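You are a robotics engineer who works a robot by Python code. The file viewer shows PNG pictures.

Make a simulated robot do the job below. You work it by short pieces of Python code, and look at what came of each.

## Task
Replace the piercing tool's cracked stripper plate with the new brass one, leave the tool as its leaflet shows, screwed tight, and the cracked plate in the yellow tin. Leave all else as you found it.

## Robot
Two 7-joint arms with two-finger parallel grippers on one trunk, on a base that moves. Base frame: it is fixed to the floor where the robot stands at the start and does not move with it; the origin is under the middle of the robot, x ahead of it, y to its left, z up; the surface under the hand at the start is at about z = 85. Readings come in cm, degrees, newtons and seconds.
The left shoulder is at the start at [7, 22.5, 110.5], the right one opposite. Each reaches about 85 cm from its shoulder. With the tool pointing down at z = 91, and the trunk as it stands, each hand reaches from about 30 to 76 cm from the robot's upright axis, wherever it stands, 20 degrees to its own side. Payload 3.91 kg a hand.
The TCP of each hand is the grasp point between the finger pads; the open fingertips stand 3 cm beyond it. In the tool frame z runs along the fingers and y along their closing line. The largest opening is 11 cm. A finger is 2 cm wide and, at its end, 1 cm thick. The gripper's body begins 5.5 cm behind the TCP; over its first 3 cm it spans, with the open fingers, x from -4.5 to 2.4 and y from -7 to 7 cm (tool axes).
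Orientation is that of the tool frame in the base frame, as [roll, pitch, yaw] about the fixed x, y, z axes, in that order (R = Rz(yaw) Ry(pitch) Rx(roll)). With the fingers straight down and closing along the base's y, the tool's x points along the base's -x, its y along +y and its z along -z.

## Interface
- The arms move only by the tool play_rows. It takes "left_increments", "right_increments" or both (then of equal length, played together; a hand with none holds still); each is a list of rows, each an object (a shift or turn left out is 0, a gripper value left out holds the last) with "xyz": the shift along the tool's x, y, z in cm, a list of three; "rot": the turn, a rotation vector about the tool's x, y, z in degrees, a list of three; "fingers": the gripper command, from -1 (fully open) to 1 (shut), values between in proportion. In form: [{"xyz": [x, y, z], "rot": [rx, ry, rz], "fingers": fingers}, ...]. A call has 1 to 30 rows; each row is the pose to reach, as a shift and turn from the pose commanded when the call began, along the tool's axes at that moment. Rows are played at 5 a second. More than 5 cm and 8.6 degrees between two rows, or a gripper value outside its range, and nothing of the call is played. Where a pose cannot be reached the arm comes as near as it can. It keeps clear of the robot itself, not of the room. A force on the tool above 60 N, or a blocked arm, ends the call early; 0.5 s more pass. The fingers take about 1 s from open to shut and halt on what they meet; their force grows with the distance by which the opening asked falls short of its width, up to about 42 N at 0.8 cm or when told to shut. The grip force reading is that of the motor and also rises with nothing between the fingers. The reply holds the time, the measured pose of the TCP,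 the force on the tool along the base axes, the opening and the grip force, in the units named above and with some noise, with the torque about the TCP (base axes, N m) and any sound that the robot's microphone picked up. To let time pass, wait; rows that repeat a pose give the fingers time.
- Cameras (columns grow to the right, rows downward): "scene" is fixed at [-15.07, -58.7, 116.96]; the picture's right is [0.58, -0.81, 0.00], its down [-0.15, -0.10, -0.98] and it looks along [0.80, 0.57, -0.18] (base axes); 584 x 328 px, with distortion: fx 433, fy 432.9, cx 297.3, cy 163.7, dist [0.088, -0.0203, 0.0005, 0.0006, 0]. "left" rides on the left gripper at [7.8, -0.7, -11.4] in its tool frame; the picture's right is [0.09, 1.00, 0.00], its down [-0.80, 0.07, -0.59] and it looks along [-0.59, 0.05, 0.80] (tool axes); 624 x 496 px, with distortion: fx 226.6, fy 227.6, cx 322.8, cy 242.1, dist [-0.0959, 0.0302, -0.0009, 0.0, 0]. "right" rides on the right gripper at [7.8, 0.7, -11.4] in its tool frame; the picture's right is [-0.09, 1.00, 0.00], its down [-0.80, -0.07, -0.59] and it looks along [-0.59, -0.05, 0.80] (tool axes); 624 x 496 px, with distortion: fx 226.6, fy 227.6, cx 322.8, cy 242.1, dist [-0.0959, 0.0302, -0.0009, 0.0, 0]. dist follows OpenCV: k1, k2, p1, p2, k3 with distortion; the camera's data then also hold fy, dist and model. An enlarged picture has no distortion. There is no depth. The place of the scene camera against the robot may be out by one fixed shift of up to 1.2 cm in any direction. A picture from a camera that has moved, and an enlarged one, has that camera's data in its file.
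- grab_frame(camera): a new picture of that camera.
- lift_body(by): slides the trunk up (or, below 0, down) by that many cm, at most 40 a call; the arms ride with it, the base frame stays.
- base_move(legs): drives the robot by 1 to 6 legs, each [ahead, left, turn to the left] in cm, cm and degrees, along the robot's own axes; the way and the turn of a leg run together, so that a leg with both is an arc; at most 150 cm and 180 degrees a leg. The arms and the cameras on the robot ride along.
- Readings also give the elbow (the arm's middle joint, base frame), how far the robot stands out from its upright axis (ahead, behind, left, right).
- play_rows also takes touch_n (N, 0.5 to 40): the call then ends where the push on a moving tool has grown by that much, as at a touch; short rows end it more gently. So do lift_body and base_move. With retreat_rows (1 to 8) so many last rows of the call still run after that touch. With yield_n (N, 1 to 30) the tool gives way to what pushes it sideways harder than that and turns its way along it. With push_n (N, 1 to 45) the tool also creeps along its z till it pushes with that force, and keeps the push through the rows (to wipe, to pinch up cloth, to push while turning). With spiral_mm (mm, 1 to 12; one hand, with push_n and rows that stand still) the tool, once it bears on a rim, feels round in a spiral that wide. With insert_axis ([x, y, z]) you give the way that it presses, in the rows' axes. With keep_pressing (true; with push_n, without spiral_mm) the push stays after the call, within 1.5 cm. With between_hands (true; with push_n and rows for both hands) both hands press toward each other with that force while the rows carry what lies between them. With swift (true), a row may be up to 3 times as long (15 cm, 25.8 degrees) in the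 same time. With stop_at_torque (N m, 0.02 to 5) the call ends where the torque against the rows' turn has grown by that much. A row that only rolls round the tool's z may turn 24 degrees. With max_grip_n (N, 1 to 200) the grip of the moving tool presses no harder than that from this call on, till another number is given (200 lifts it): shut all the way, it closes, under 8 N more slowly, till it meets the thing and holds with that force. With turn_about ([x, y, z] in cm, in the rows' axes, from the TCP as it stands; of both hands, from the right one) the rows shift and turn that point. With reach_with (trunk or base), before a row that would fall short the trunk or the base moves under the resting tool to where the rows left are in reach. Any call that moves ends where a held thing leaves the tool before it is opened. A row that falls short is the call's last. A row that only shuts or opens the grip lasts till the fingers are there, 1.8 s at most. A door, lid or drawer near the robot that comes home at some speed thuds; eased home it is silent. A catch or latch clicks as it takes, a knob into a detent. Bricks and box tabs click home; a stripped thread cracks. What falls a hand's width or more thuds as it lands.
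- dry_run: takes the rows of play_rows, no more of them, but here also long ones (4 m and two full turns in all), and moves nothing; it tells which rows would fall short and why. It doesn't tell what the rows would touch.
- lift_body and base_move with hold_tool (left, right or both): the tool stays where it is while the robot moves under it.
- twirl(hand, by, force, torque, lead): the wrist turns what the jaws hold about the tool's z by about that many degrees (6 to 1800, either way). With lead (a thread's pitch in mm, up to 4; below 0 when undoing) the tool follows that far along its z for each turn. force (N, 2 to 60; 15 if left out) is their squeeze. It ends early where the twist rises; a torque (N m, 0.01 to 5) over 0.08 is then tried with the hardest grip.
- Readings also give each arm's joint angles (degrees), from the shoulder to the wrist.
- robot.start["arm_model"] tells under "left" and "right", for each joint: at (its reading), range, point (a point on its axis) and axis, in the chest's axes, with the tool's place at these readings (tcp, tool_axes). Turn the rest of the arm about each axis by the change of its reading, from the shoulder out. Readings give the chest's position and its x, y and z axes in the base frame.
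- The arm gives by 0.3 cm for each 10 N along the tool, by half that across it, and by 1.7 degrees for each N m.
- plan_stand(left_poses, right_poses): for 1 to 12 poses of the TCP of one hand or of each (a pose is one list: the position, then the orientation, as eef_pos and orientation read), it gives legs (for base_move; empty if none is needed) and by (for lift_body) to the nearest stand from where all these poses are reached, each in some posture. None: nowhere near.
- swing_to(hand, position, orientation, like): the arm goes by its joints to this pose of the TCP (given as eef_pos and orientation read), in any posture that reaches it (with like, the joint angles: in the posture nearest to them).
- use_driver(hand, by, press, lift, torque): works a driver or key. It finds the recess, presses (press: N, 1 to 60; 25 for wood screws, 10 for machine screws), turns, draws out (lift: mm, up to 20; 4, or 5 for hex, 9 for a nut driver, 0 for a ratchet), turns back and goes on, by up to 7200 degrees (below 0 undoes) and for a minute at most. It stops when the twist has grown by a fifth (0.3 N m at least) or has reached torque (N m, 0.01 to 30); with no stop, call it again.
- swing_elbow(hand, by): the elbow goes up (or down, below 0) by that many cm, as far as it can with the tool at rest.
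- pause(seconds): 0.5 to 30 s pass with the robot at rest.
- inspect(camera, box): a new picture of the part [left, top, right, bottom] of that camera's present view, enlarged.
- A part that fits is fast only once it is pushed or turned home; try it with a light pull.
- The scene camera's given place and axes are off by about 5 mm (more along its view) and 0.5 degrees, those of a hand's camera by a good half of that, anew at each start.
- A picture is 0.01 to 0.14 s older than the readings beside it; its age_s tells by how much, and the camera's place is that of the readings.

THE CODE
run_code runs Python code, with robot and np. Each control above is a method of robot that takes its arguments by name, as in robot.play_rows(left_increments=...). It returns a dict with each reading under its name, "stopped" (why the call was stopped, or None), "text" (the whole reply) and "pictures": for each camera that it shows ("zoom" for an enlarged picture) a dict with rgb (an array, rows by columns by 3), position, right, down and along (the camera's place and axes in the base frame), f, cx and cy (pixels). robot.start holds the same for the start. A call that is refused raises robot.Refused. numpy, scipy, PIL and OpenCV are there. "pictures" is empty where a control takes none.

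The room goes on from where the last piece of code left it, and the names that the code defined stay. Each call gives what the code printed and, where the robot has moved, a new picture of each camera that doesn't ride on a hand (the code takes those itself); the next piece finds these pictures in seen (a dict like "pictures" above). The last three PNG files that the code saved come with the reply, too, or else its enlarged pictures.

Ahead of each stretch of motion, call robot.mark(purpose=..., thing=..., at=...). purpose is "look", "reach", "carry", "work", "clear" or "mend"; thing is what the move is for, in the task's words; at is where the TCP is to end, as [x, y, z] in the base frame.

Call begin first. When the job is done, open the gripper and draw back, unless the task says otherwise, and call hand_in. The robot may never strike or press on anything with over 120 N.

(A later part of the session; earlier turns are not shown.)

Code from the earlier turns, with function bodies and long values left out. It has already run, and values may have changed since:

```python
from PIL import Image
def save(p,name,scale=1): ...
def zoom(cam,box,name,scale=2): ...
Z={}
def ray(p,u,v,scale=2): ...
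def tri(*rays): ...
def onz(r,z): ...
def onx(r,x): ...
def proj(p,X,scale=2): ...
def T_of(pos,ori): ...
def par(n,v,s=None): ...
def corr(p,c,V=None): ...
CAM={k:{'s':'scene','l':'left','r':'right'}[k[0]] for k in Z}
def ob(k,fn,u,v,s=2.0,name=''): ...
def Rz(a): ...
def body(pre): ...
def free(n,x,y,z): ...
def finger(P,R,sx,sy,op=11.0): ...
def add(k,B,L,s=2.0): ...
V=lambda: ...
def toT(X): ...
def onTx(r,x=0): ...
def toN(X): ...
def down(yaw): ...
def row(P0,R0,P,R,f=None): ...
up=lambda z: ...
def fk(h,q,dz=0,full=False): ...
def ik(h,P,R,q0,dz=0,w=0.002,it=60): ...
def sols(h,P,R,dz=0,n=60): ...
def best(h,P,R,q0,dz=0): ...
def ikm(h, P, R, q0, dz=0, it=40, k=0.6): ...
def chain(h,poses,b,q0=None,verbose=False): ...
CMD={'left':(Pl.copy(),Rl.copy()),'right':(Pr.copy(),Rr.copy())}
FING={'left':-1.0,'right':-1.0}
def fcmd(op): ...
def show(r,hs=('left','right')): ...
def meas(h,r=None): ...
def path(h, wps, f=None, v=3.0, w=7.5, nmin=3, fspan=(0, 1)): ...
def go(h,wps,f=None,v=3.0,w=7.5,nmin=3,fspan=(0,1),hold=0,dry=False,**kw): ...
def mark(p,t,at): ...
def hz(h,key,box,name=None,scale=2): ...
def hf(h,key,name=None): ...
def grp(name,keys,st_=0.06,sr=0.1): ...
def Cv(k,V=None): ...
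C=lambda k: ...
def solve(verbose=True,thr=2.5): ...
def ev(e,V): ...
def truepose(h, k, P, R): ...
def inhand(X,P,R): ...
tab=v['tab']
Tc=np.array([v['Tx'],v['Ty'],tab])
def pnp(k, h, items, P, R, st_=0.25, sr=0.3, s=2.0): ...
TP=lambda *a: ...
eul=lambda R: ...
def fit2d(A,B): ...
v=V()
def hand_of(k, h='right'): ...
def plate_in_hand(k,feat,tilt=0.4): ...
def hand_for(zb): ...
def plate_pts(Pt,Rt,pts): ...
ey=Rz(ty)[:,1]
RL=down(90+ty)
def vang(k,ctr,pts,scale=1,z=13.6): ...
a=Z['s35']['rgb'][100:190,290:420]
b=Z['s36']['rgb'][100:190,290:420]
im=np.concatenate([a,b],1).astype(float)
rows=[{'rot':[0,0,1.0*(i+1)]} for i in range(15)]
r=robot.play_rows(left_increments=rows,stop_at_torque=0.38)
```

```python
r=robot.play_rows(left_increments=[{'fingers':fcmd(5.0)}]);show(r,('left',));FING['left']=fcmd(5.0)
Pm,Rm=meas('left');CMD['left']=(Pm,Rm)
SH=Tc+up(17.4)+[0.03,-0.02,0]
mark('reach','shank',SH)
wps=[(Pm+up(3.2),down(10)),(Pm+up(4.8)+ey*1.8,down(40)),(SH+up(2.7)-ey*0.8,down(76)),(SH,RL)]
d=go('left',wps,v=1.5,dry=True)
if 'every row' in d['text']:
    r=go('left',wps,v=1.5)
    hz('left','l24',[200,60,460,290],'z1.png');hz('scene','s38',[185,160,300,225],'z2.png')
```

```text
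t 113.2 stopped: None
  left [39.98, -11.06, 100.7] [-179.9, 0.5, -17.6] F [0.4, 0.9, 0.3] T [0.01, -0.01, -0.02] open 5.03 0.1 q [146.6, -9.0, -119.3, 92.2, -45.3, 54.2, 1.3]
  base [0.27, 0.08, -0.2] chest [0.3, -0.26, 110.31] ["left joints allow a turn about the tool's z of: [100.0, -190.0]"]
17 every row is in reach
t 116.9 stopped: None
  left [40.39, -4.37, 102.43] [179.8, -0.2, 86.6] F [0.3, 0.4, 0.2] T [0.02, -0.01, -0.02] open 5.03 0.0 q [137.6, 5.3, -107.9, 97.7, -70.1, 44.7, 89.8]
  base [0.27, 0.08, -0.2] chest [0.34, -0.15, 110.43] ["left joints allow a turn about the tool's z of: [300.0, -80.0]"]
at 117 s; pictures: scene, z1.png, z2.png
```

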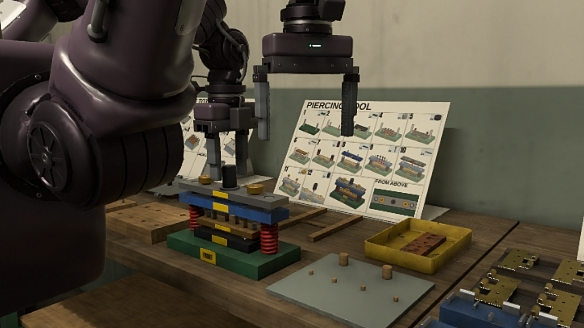

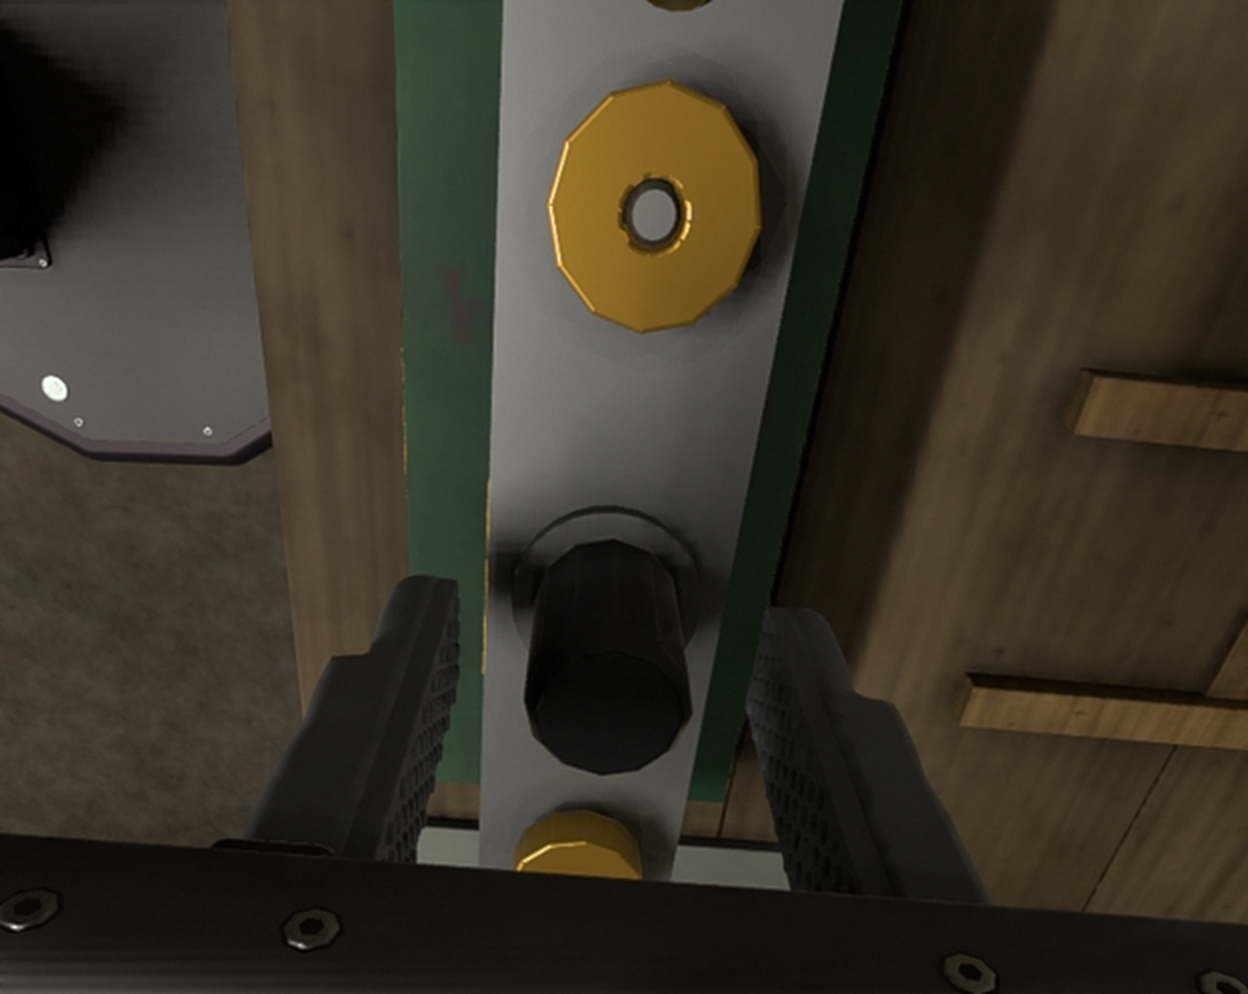

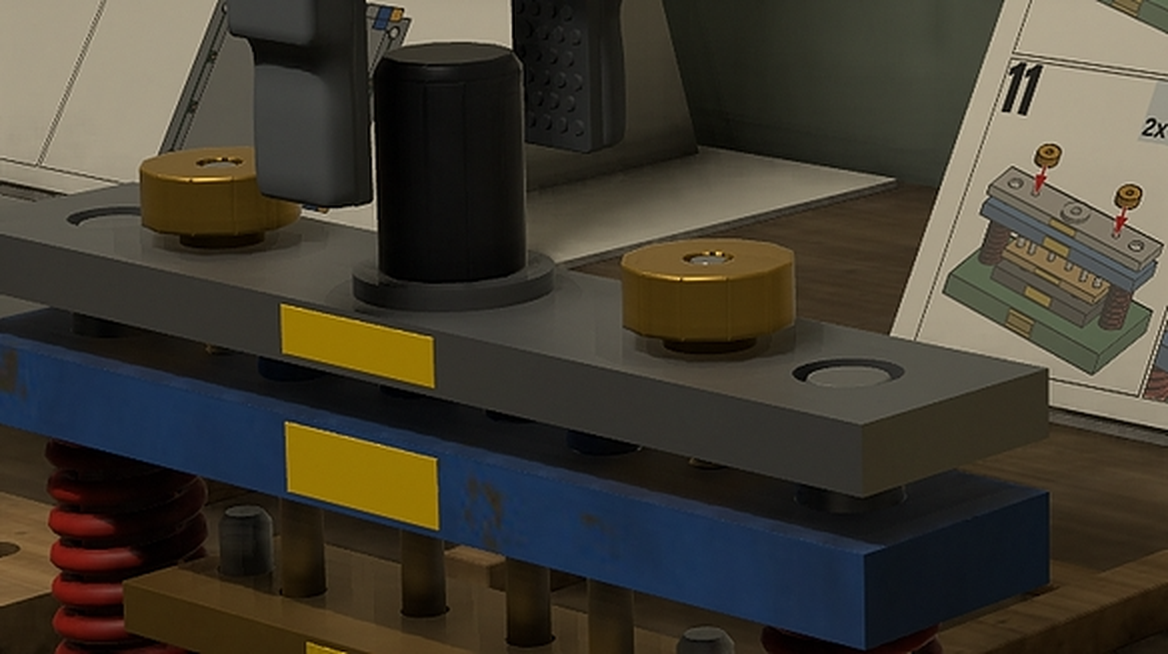

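```python
Pm,Rm=hand_of('l24','left')
Pt,Rt,c24=pnp('l24','left',[(TP(0,'ny','nz'),654,214),(TP(0,0,'shz'),609,713)],Pm,Rm,0.2,0.1)
print(toT(Pt),eul(Rt))
dP=(Tc-Pt)*[1,1,0]*0.6
Pc,Rc=CMD['left'];Pn=Pc+dP
mark('work','shank',SH)
r=robot.play_rows(left_increments=[row(Pc,Rc,Pn,Rc,fcmd(3.8)),row(Pc,Rc,Pn,Rc,1.0)]);show(r,('left',));FING['left']=1.0
hz('left','l25',[270,170,380,260],'z1.png',1)
rows=[{'rot':[0,0,2.0*(i+1)]} for i in range(20)]
r=robot.play_rows(left_increments=rows,stop_at_torque=0.25);show(r,('left',))
hz('left','l26',[270,170,380,260],'z2.png',1);hz('scene','s39',[185,160,300,225],'z3.png');
```

```text
pnp corr [ 0.2   0.23 -0.04  0.   -0.   -0.  ] max px 0.22676122169764312
[-0.02  0.1  17.42] [179.84  -0.    86.51]
t 118.1 stopped: None
  left [40.39, -4.41, 102.38] [179.6, 0.2, 86.7] F [-0.9, 1.3, 0.9] T [-0.03, -0.02, 0.02] open 2.6 42.2 q [137.4, 5.5, -107.7, 97.9, -69.9, 44.4, 90.1]
  base [0.27, 0.08, -0.2] chest [0.34, -0.12, 110.43] ["left joints allow a turn about the tool's z of: [300.0, -80.0]"]
t 118.9 stopped: stopped in row 2 (left hand): the torque grew by the amount asked; the commanded pose is now the measured one
  left [40.34, -4.52, 102.28] [-180.0, 0.3, 85.6] F [-2.2, 0.8, -0.2] T [-0.06, 0.05, -0.24] open 2.6 41.8 q [137.3, 5.3, -107.9, 97.6, -70.0, 44.8, 88.9]
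  base [0.27, 0.08, -0.2] chest [0.32, -0.13, 110.43] ["left joints allow a turn about the tool's z of: [300.0, -80.0]", 'stopped in row 2 (left hand): the torque grew by the amount asked; the commanded pose is now the measured one']
at 119 s; pictures: scene, z1.png, z2.png, z3.png
```

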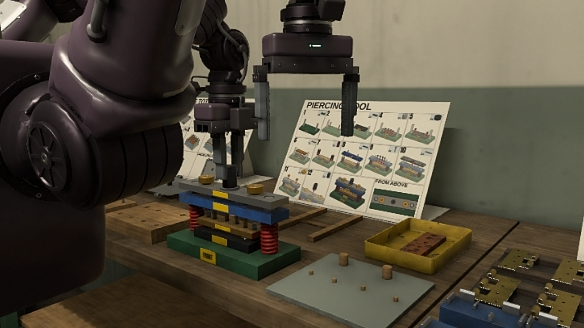

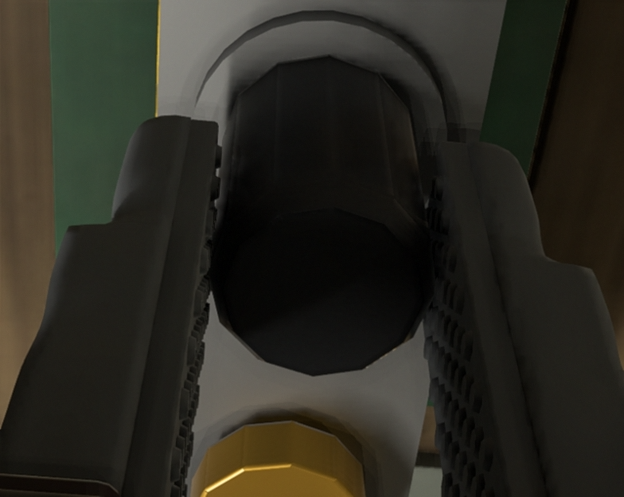

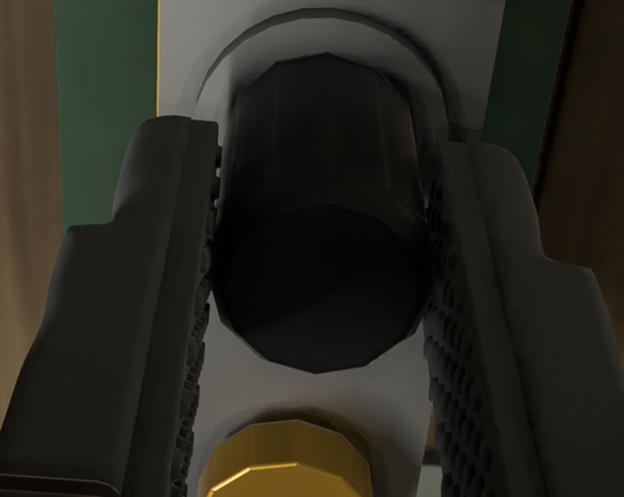

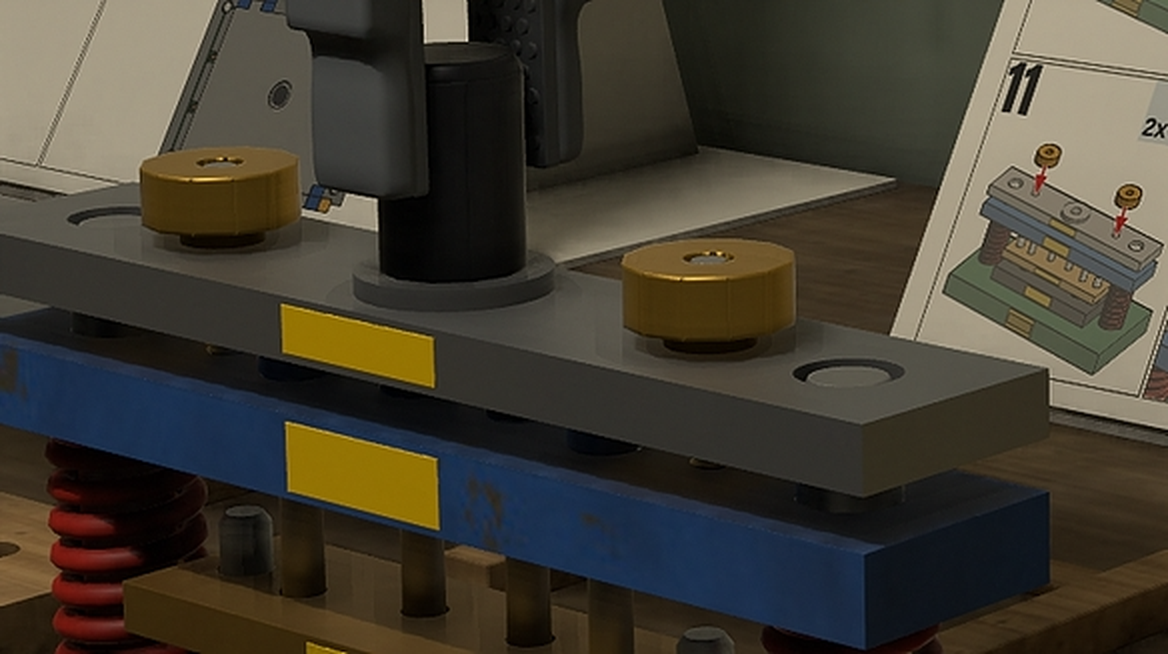

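```python
r=robot.play_rows(left_increments=[{'fingers':fcmd(5.0)}]);show(r,('left',));FING['left']=fcmd(5.0)
Pm,Rm=meas('left');CMD['left']=(Pm,Rm)
NL=Tc+ey*v['ny']+up(15.65)+[0.0,-0.03,0]
mark('reach','left nut',NL)
r=go('left',[(NL+up(1.0)-ey*2.0,down(95)),(NL,down(105))],v=1.5)
hz('left','l27',[200,60,460,290],'z1.png');hz('scene','s40',[175,160,290,225],'z2.png');
```

```text
t 119.9 stopped: None
  left [40.52, -4.47, 102.33] [180.0, 0.3, 86.2] F [-0.4, 0.6, 0.0] T [0.0, 0.03, 0.02] open 5.01 0.1 q [137.3, 5.4, -107.9, 97.5, -70.1, 44.7, 89.2]
  base [0.27, 0.08, -0.2] chest [0.34, -0.15, 110.43] ["left joints allow a turn about the tool's z of: [300.0, -80.0]"]
t 121.8 stopped: None
  left [40.53, 1.66, 100.59] [179.9, 0.0, 105.1] F [-0.2, 0.4, -0.1] T [-0.01, -0.03, 0.01] open 5.01 0.1 q [137.3, 15.9, -110.9, 107.3, -69.6, 41.0, 105.8]
  base [0.27, 0.08, -0.2] chest [0.33, -0.13, 110.44] ["left joints allow a turn about the tool's z of: [300.0, -70.0]"]
at 122 s; pictures: scene, z1.png, z2.png
```

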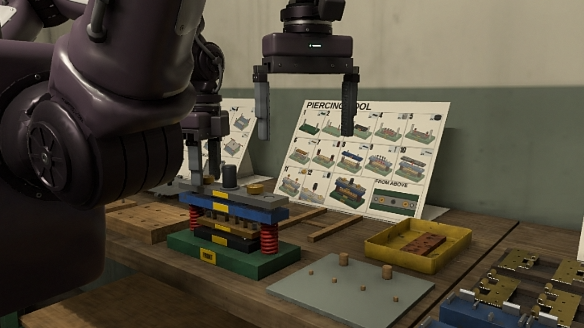

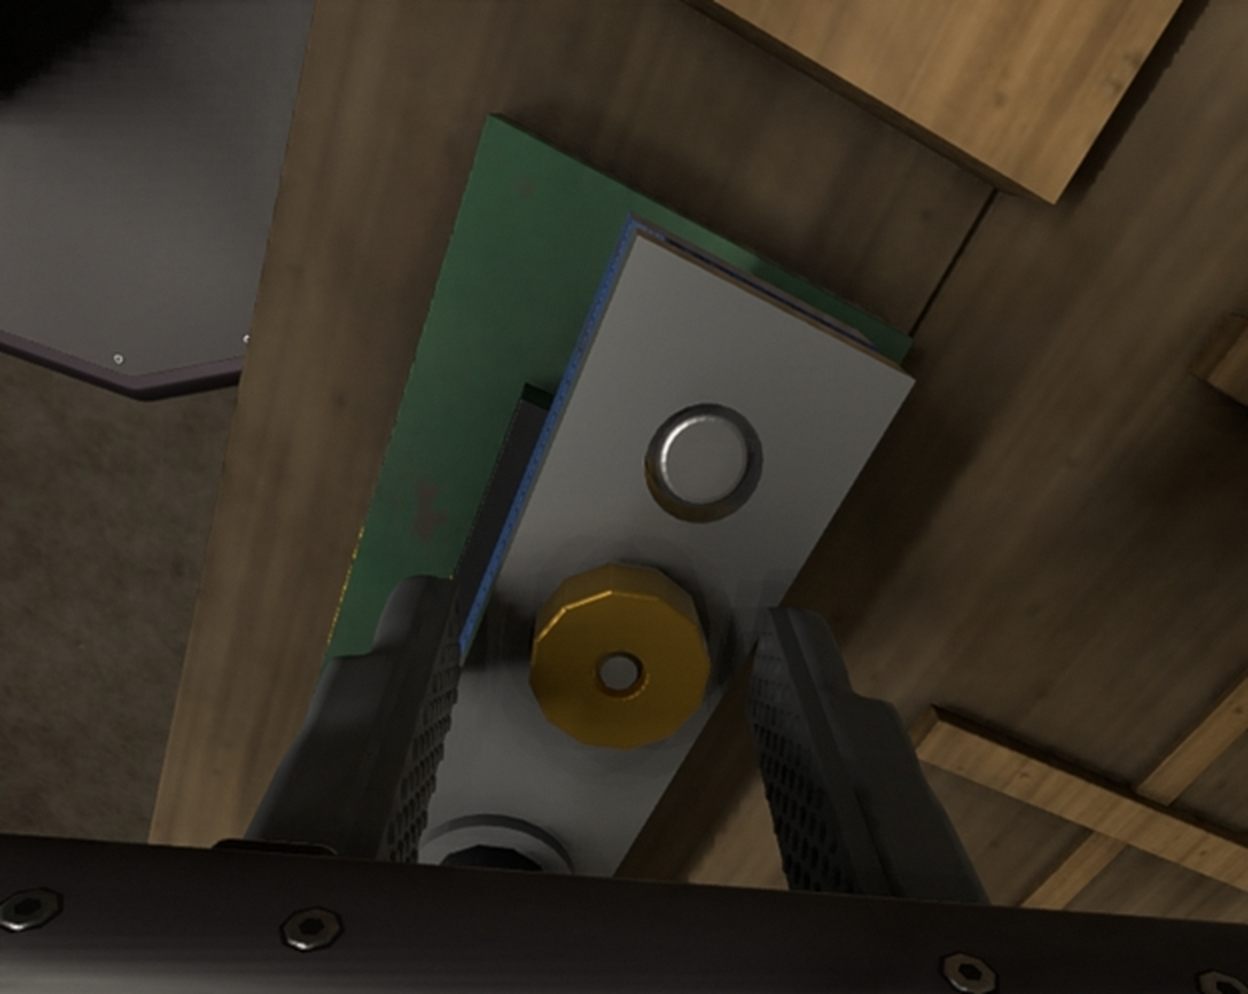

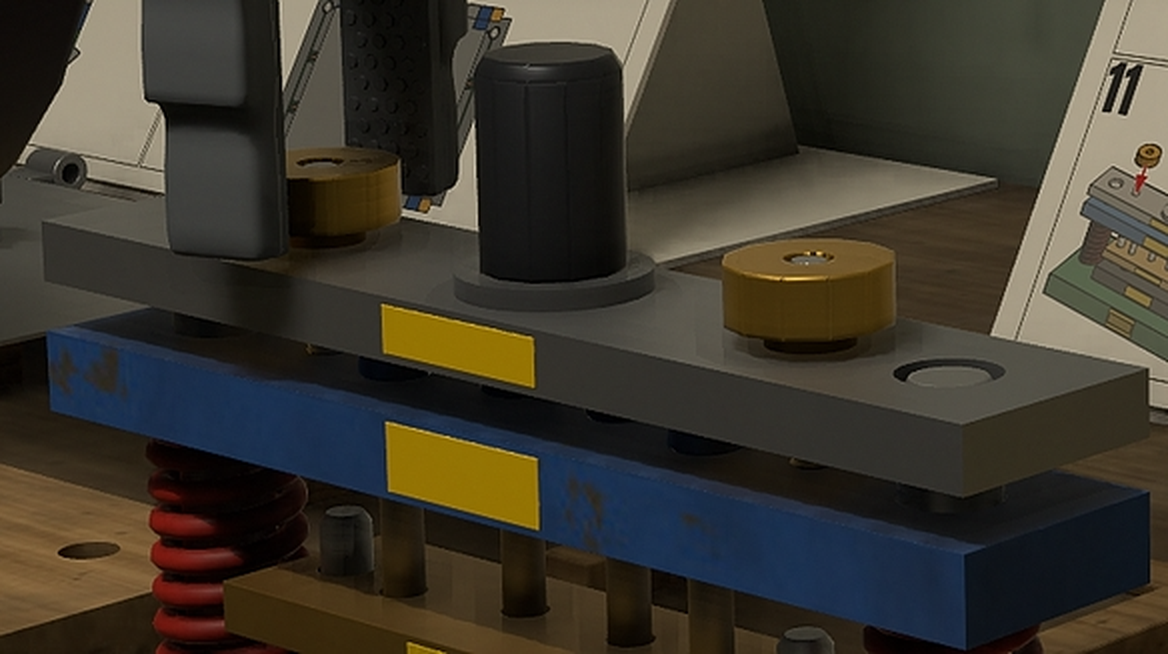

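```python
Pm,Rm=hand_of('l27','left')
Pt,Rt,_=pnp('l27','left',[(TP(0,'ny','nz'),621,673),(TP(0,'py','t1'),704,462),(TP('-uW','uL','t1'),636,236),(TP('uW','uL','t1'),915,380),(TP('-bW','bL','bH'),489,119)],Pm,Rm,0.2,0.15)
print(toT(Pt),eul(Rt))
dP=(Tc+ey*v['ny']-Pt)*[1,1,0]*0.8
Pc,Rc=CMD['left'];Pn=Pc+dP
mark('work','left nut',NL)
r=robot.play_rows(left_increments=[row(Pc,Rc,Pn,Rc,fcmd(4.0)),row(Pc,Rc,Pn,Rc,1.0)]);show(r,('left',));FING['left']=1.0
hz('left','l28',[270,170,380,260],'z1.png',1)
rows=[{'rot':[0,0,3.0*(i+1)]} for i in range(30)]
r=robot.play_rows(left_increments=rows,stop_at_torque=0.28);show(r,('left',))
hz('left','l29',[270,170,380,260],'z2.png',1);hz('scene','s41',[175,160,290,225],'z3.png');
```

```text
pnp corr [-0.01  0.17  0.03  0.04  0.04 -0.02] max px 1.752616401788373
[-0.18  6.31 15.73] [179.95  -0.02 105.02]
t 122.9 stopped: None
  left [40.87, 1.93, 100.57] [179.8, 0.1, 105.1] F [-1.5, 0.5, 1.0] T [-0.01, -0.02, 0.01] open 2.86 41.6 q [137.2, 16.0, -111.1, 107.0, -69.5, 40.8, 105.5]
  base [0.27, 0.08, -0.2] chest [0.29, -0.12, 110.45] ["left joints allow a turn about the tool's z of: [300.0, -70.0]"]
t 129.8 stopped: stopped in row 25 (left hand): the torque grew by the amount asked; the commanded pose is now the measured one
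  left [40.85, 1.97, 100.55] [-179.9, 0.0, 36.6] F [-1.8, 1.5, 1.3] T [-0.02, 0.03, -0.16] open 2.8 41.6 q [144.9, 13.1, -119.7, 108.5, -57.8, 45.7, 41.5]
  base [0.27, 0.08, -0.2] chest [0.31, -0.06, 110.46] ["left joints allow a turn about the tool's z of: [230.0, -140.0]", 'stopped in row 25 (left hand): the torque grew by the amount asked; the commanded pose is now the measured one']
at 130 s; pictures: scene, z1.png, z2.png, z3.png
```

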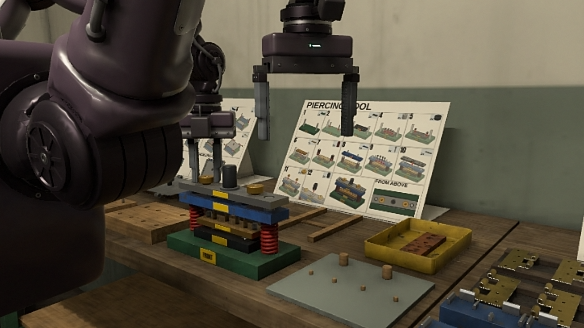

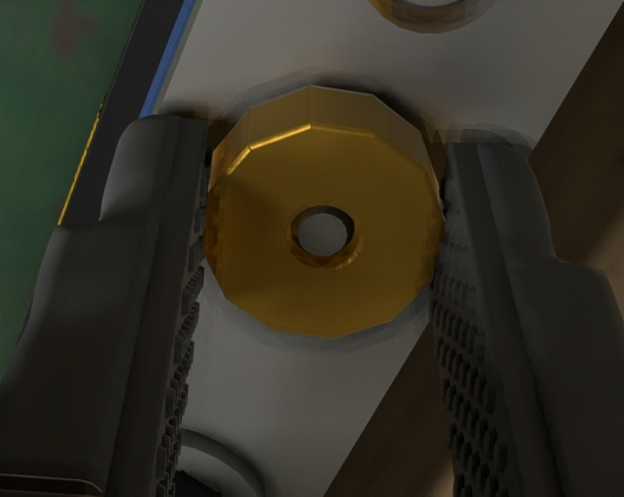

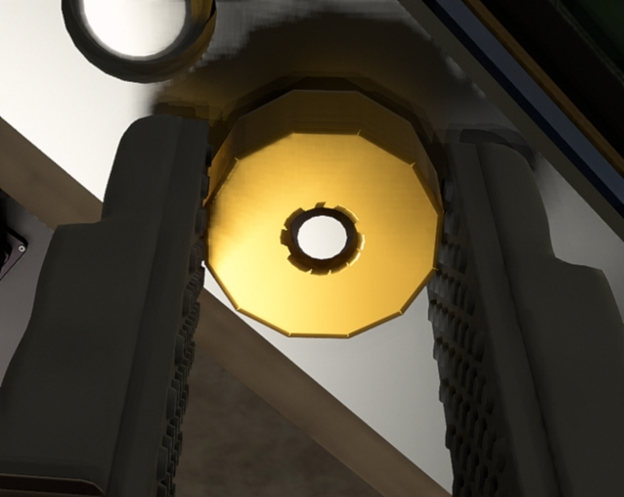

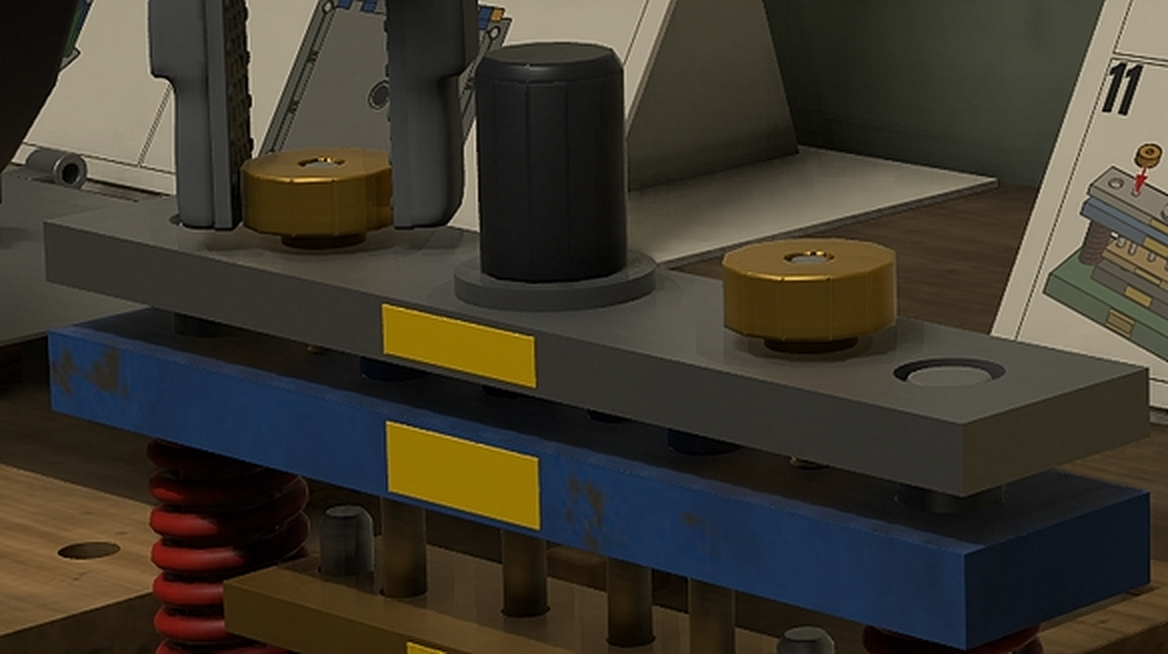

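```python
END=np.array([43,10,111.0])
mark('clear','piercing tool',END)
r=robot.play_rows(left_increments=[{'fingers':fcmd(4.8)}]);show(r,('left',));FING['left']=fcmd(4.8)
Pm,Rm=meas('left');CMD['left']=(Pm,Rm)
r=go('left',[(Pm+up(4.5)+[0.1,0.5,0],Rm),(END,Rm)],v=2.5,f=-1.0,fspan=(0.45,1));show(r)
hz('scene','s42',[150,155,320,285],'z1.png');hz('scene','s43',[170,190,270,250],'z2.png');hz('scene','s44',[260,190,480,328],'z3.png');
```

```text
t 130.8 stopped: None
  left [40.86, 1.95, 100.53] [-179.8, 0.0, 37.2] F [0.8, 0.3, -0.1] T [-0.02, -0.02, 0.0] open 4.85 0.0 q [144.9, 13.1, -119.6, 108.5, -58.0, 45.7, 42.0]
  base [0.28, 0.08, -0.2] chest [0.34, -0.09, 110.46] ["left joints allow a turn about the tool's z of: [230.0, -140.0]"]
t 133.0 stopped: None
  left [43.05, 9.84, 111.06] [-180.0, 0.4, 37.2] F [-0.1, 0.0, 0.8] T [0.02, 0.01, -0.02] open 11.02 0.1 q [158.0, 18.5, -127.8, 101.0, -70.6, 59.9, 18.2]
  base [0.27, 0.08, -0.2] chest [0.34, -0.07, 110.48] ["left joints allow a turn about the tool's z of: [200.0, -160.0]"]
t 133.0 stopped: None
  left [43.05, 9.84, 111.06] [-180.0, 0.4, 37.2] F [-0.1, 0.0, 0.8] T [0.02, 0.01, -0.02] open 11.02 0.1 q [158.0, 18.5, -127.8, 101.0, -70.6, 59.9, 18.2]
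  right [33.38, -25.92, 111.41] [179.9, 0.4, -123.4] F [-0.7, 0.7, -0.5] T [-0.02, -0.01, -0.02] open 11.01 0.0 q [6.5, 142.9, 29.5, 122.3, -78.0, 61.7, 84.9]
  base [0.27, 0.08, -0.2] chest [0.34, -0.07, 110.48] ["left joints allow a turn about the tool's z of: [200.0, -160.0]"]
at 133 s; pictures: scene, z1.png, z2.png, z3.png
```

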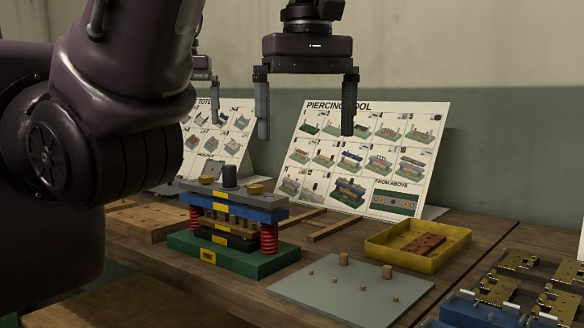

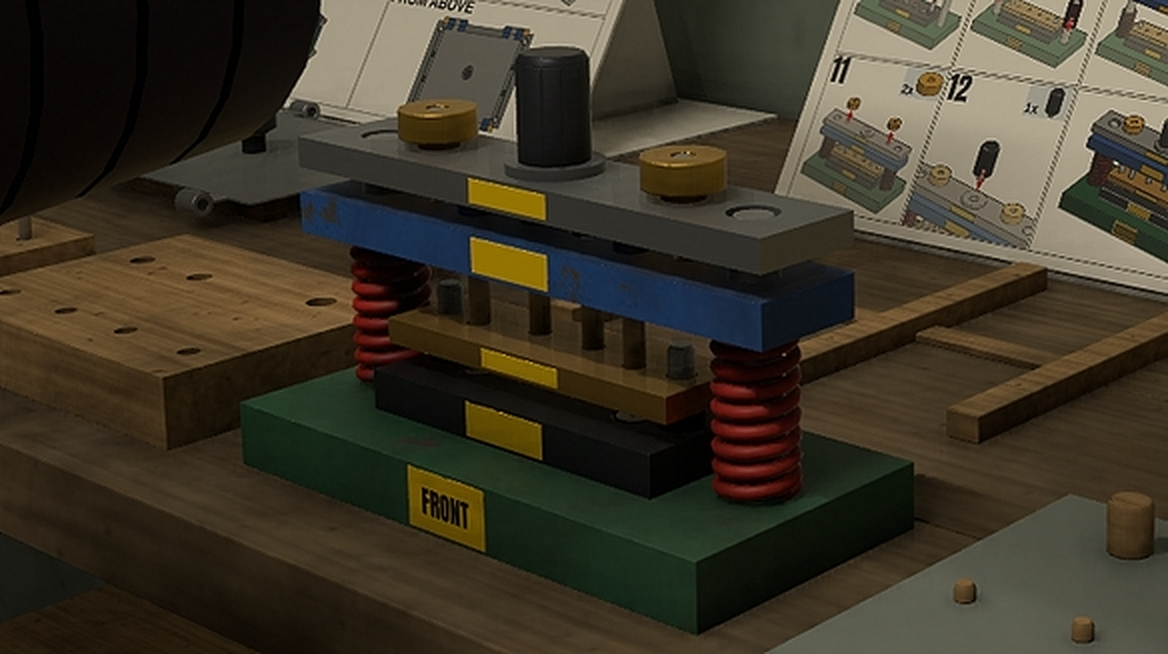

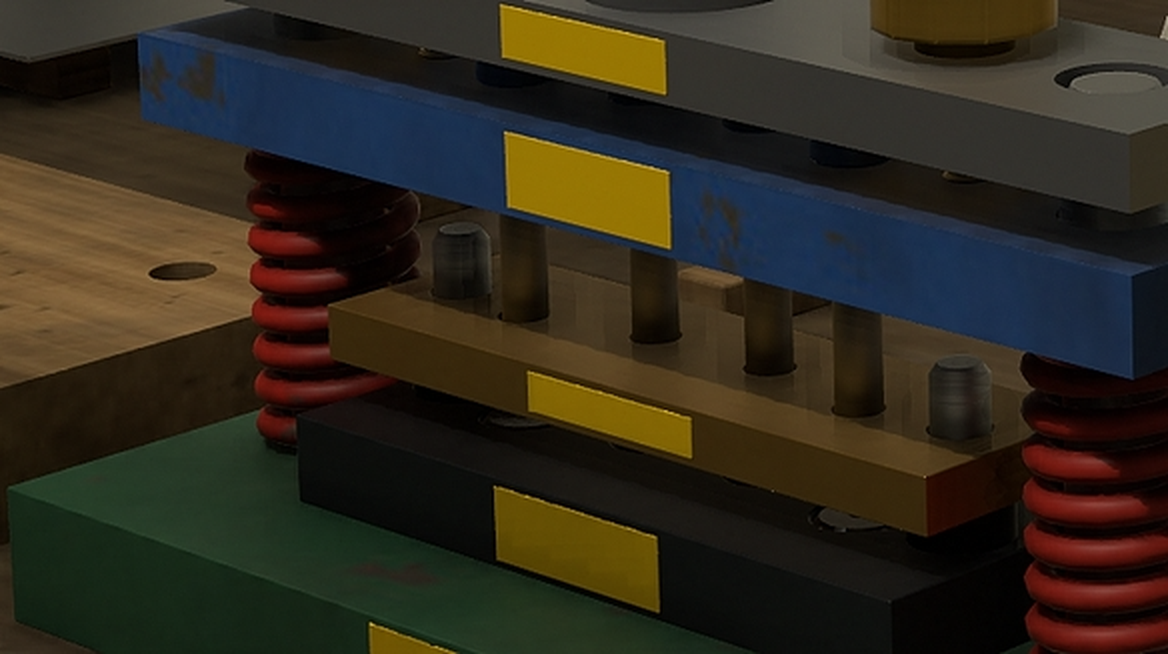

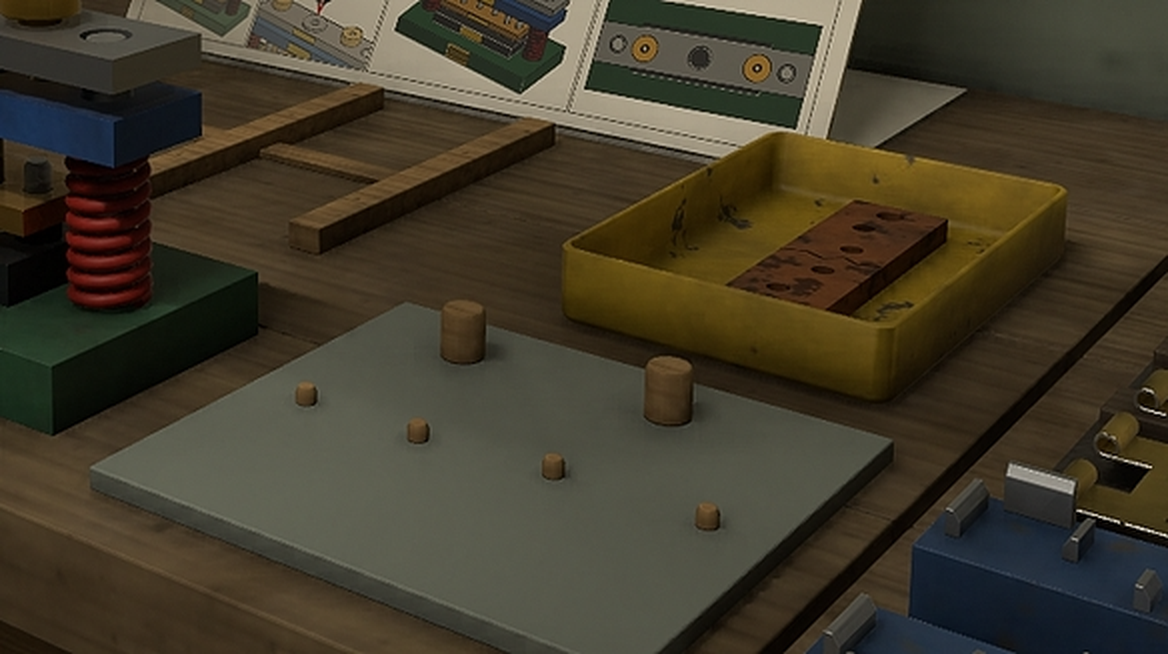

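Request:
hand_in()

```text
Handed in.
```

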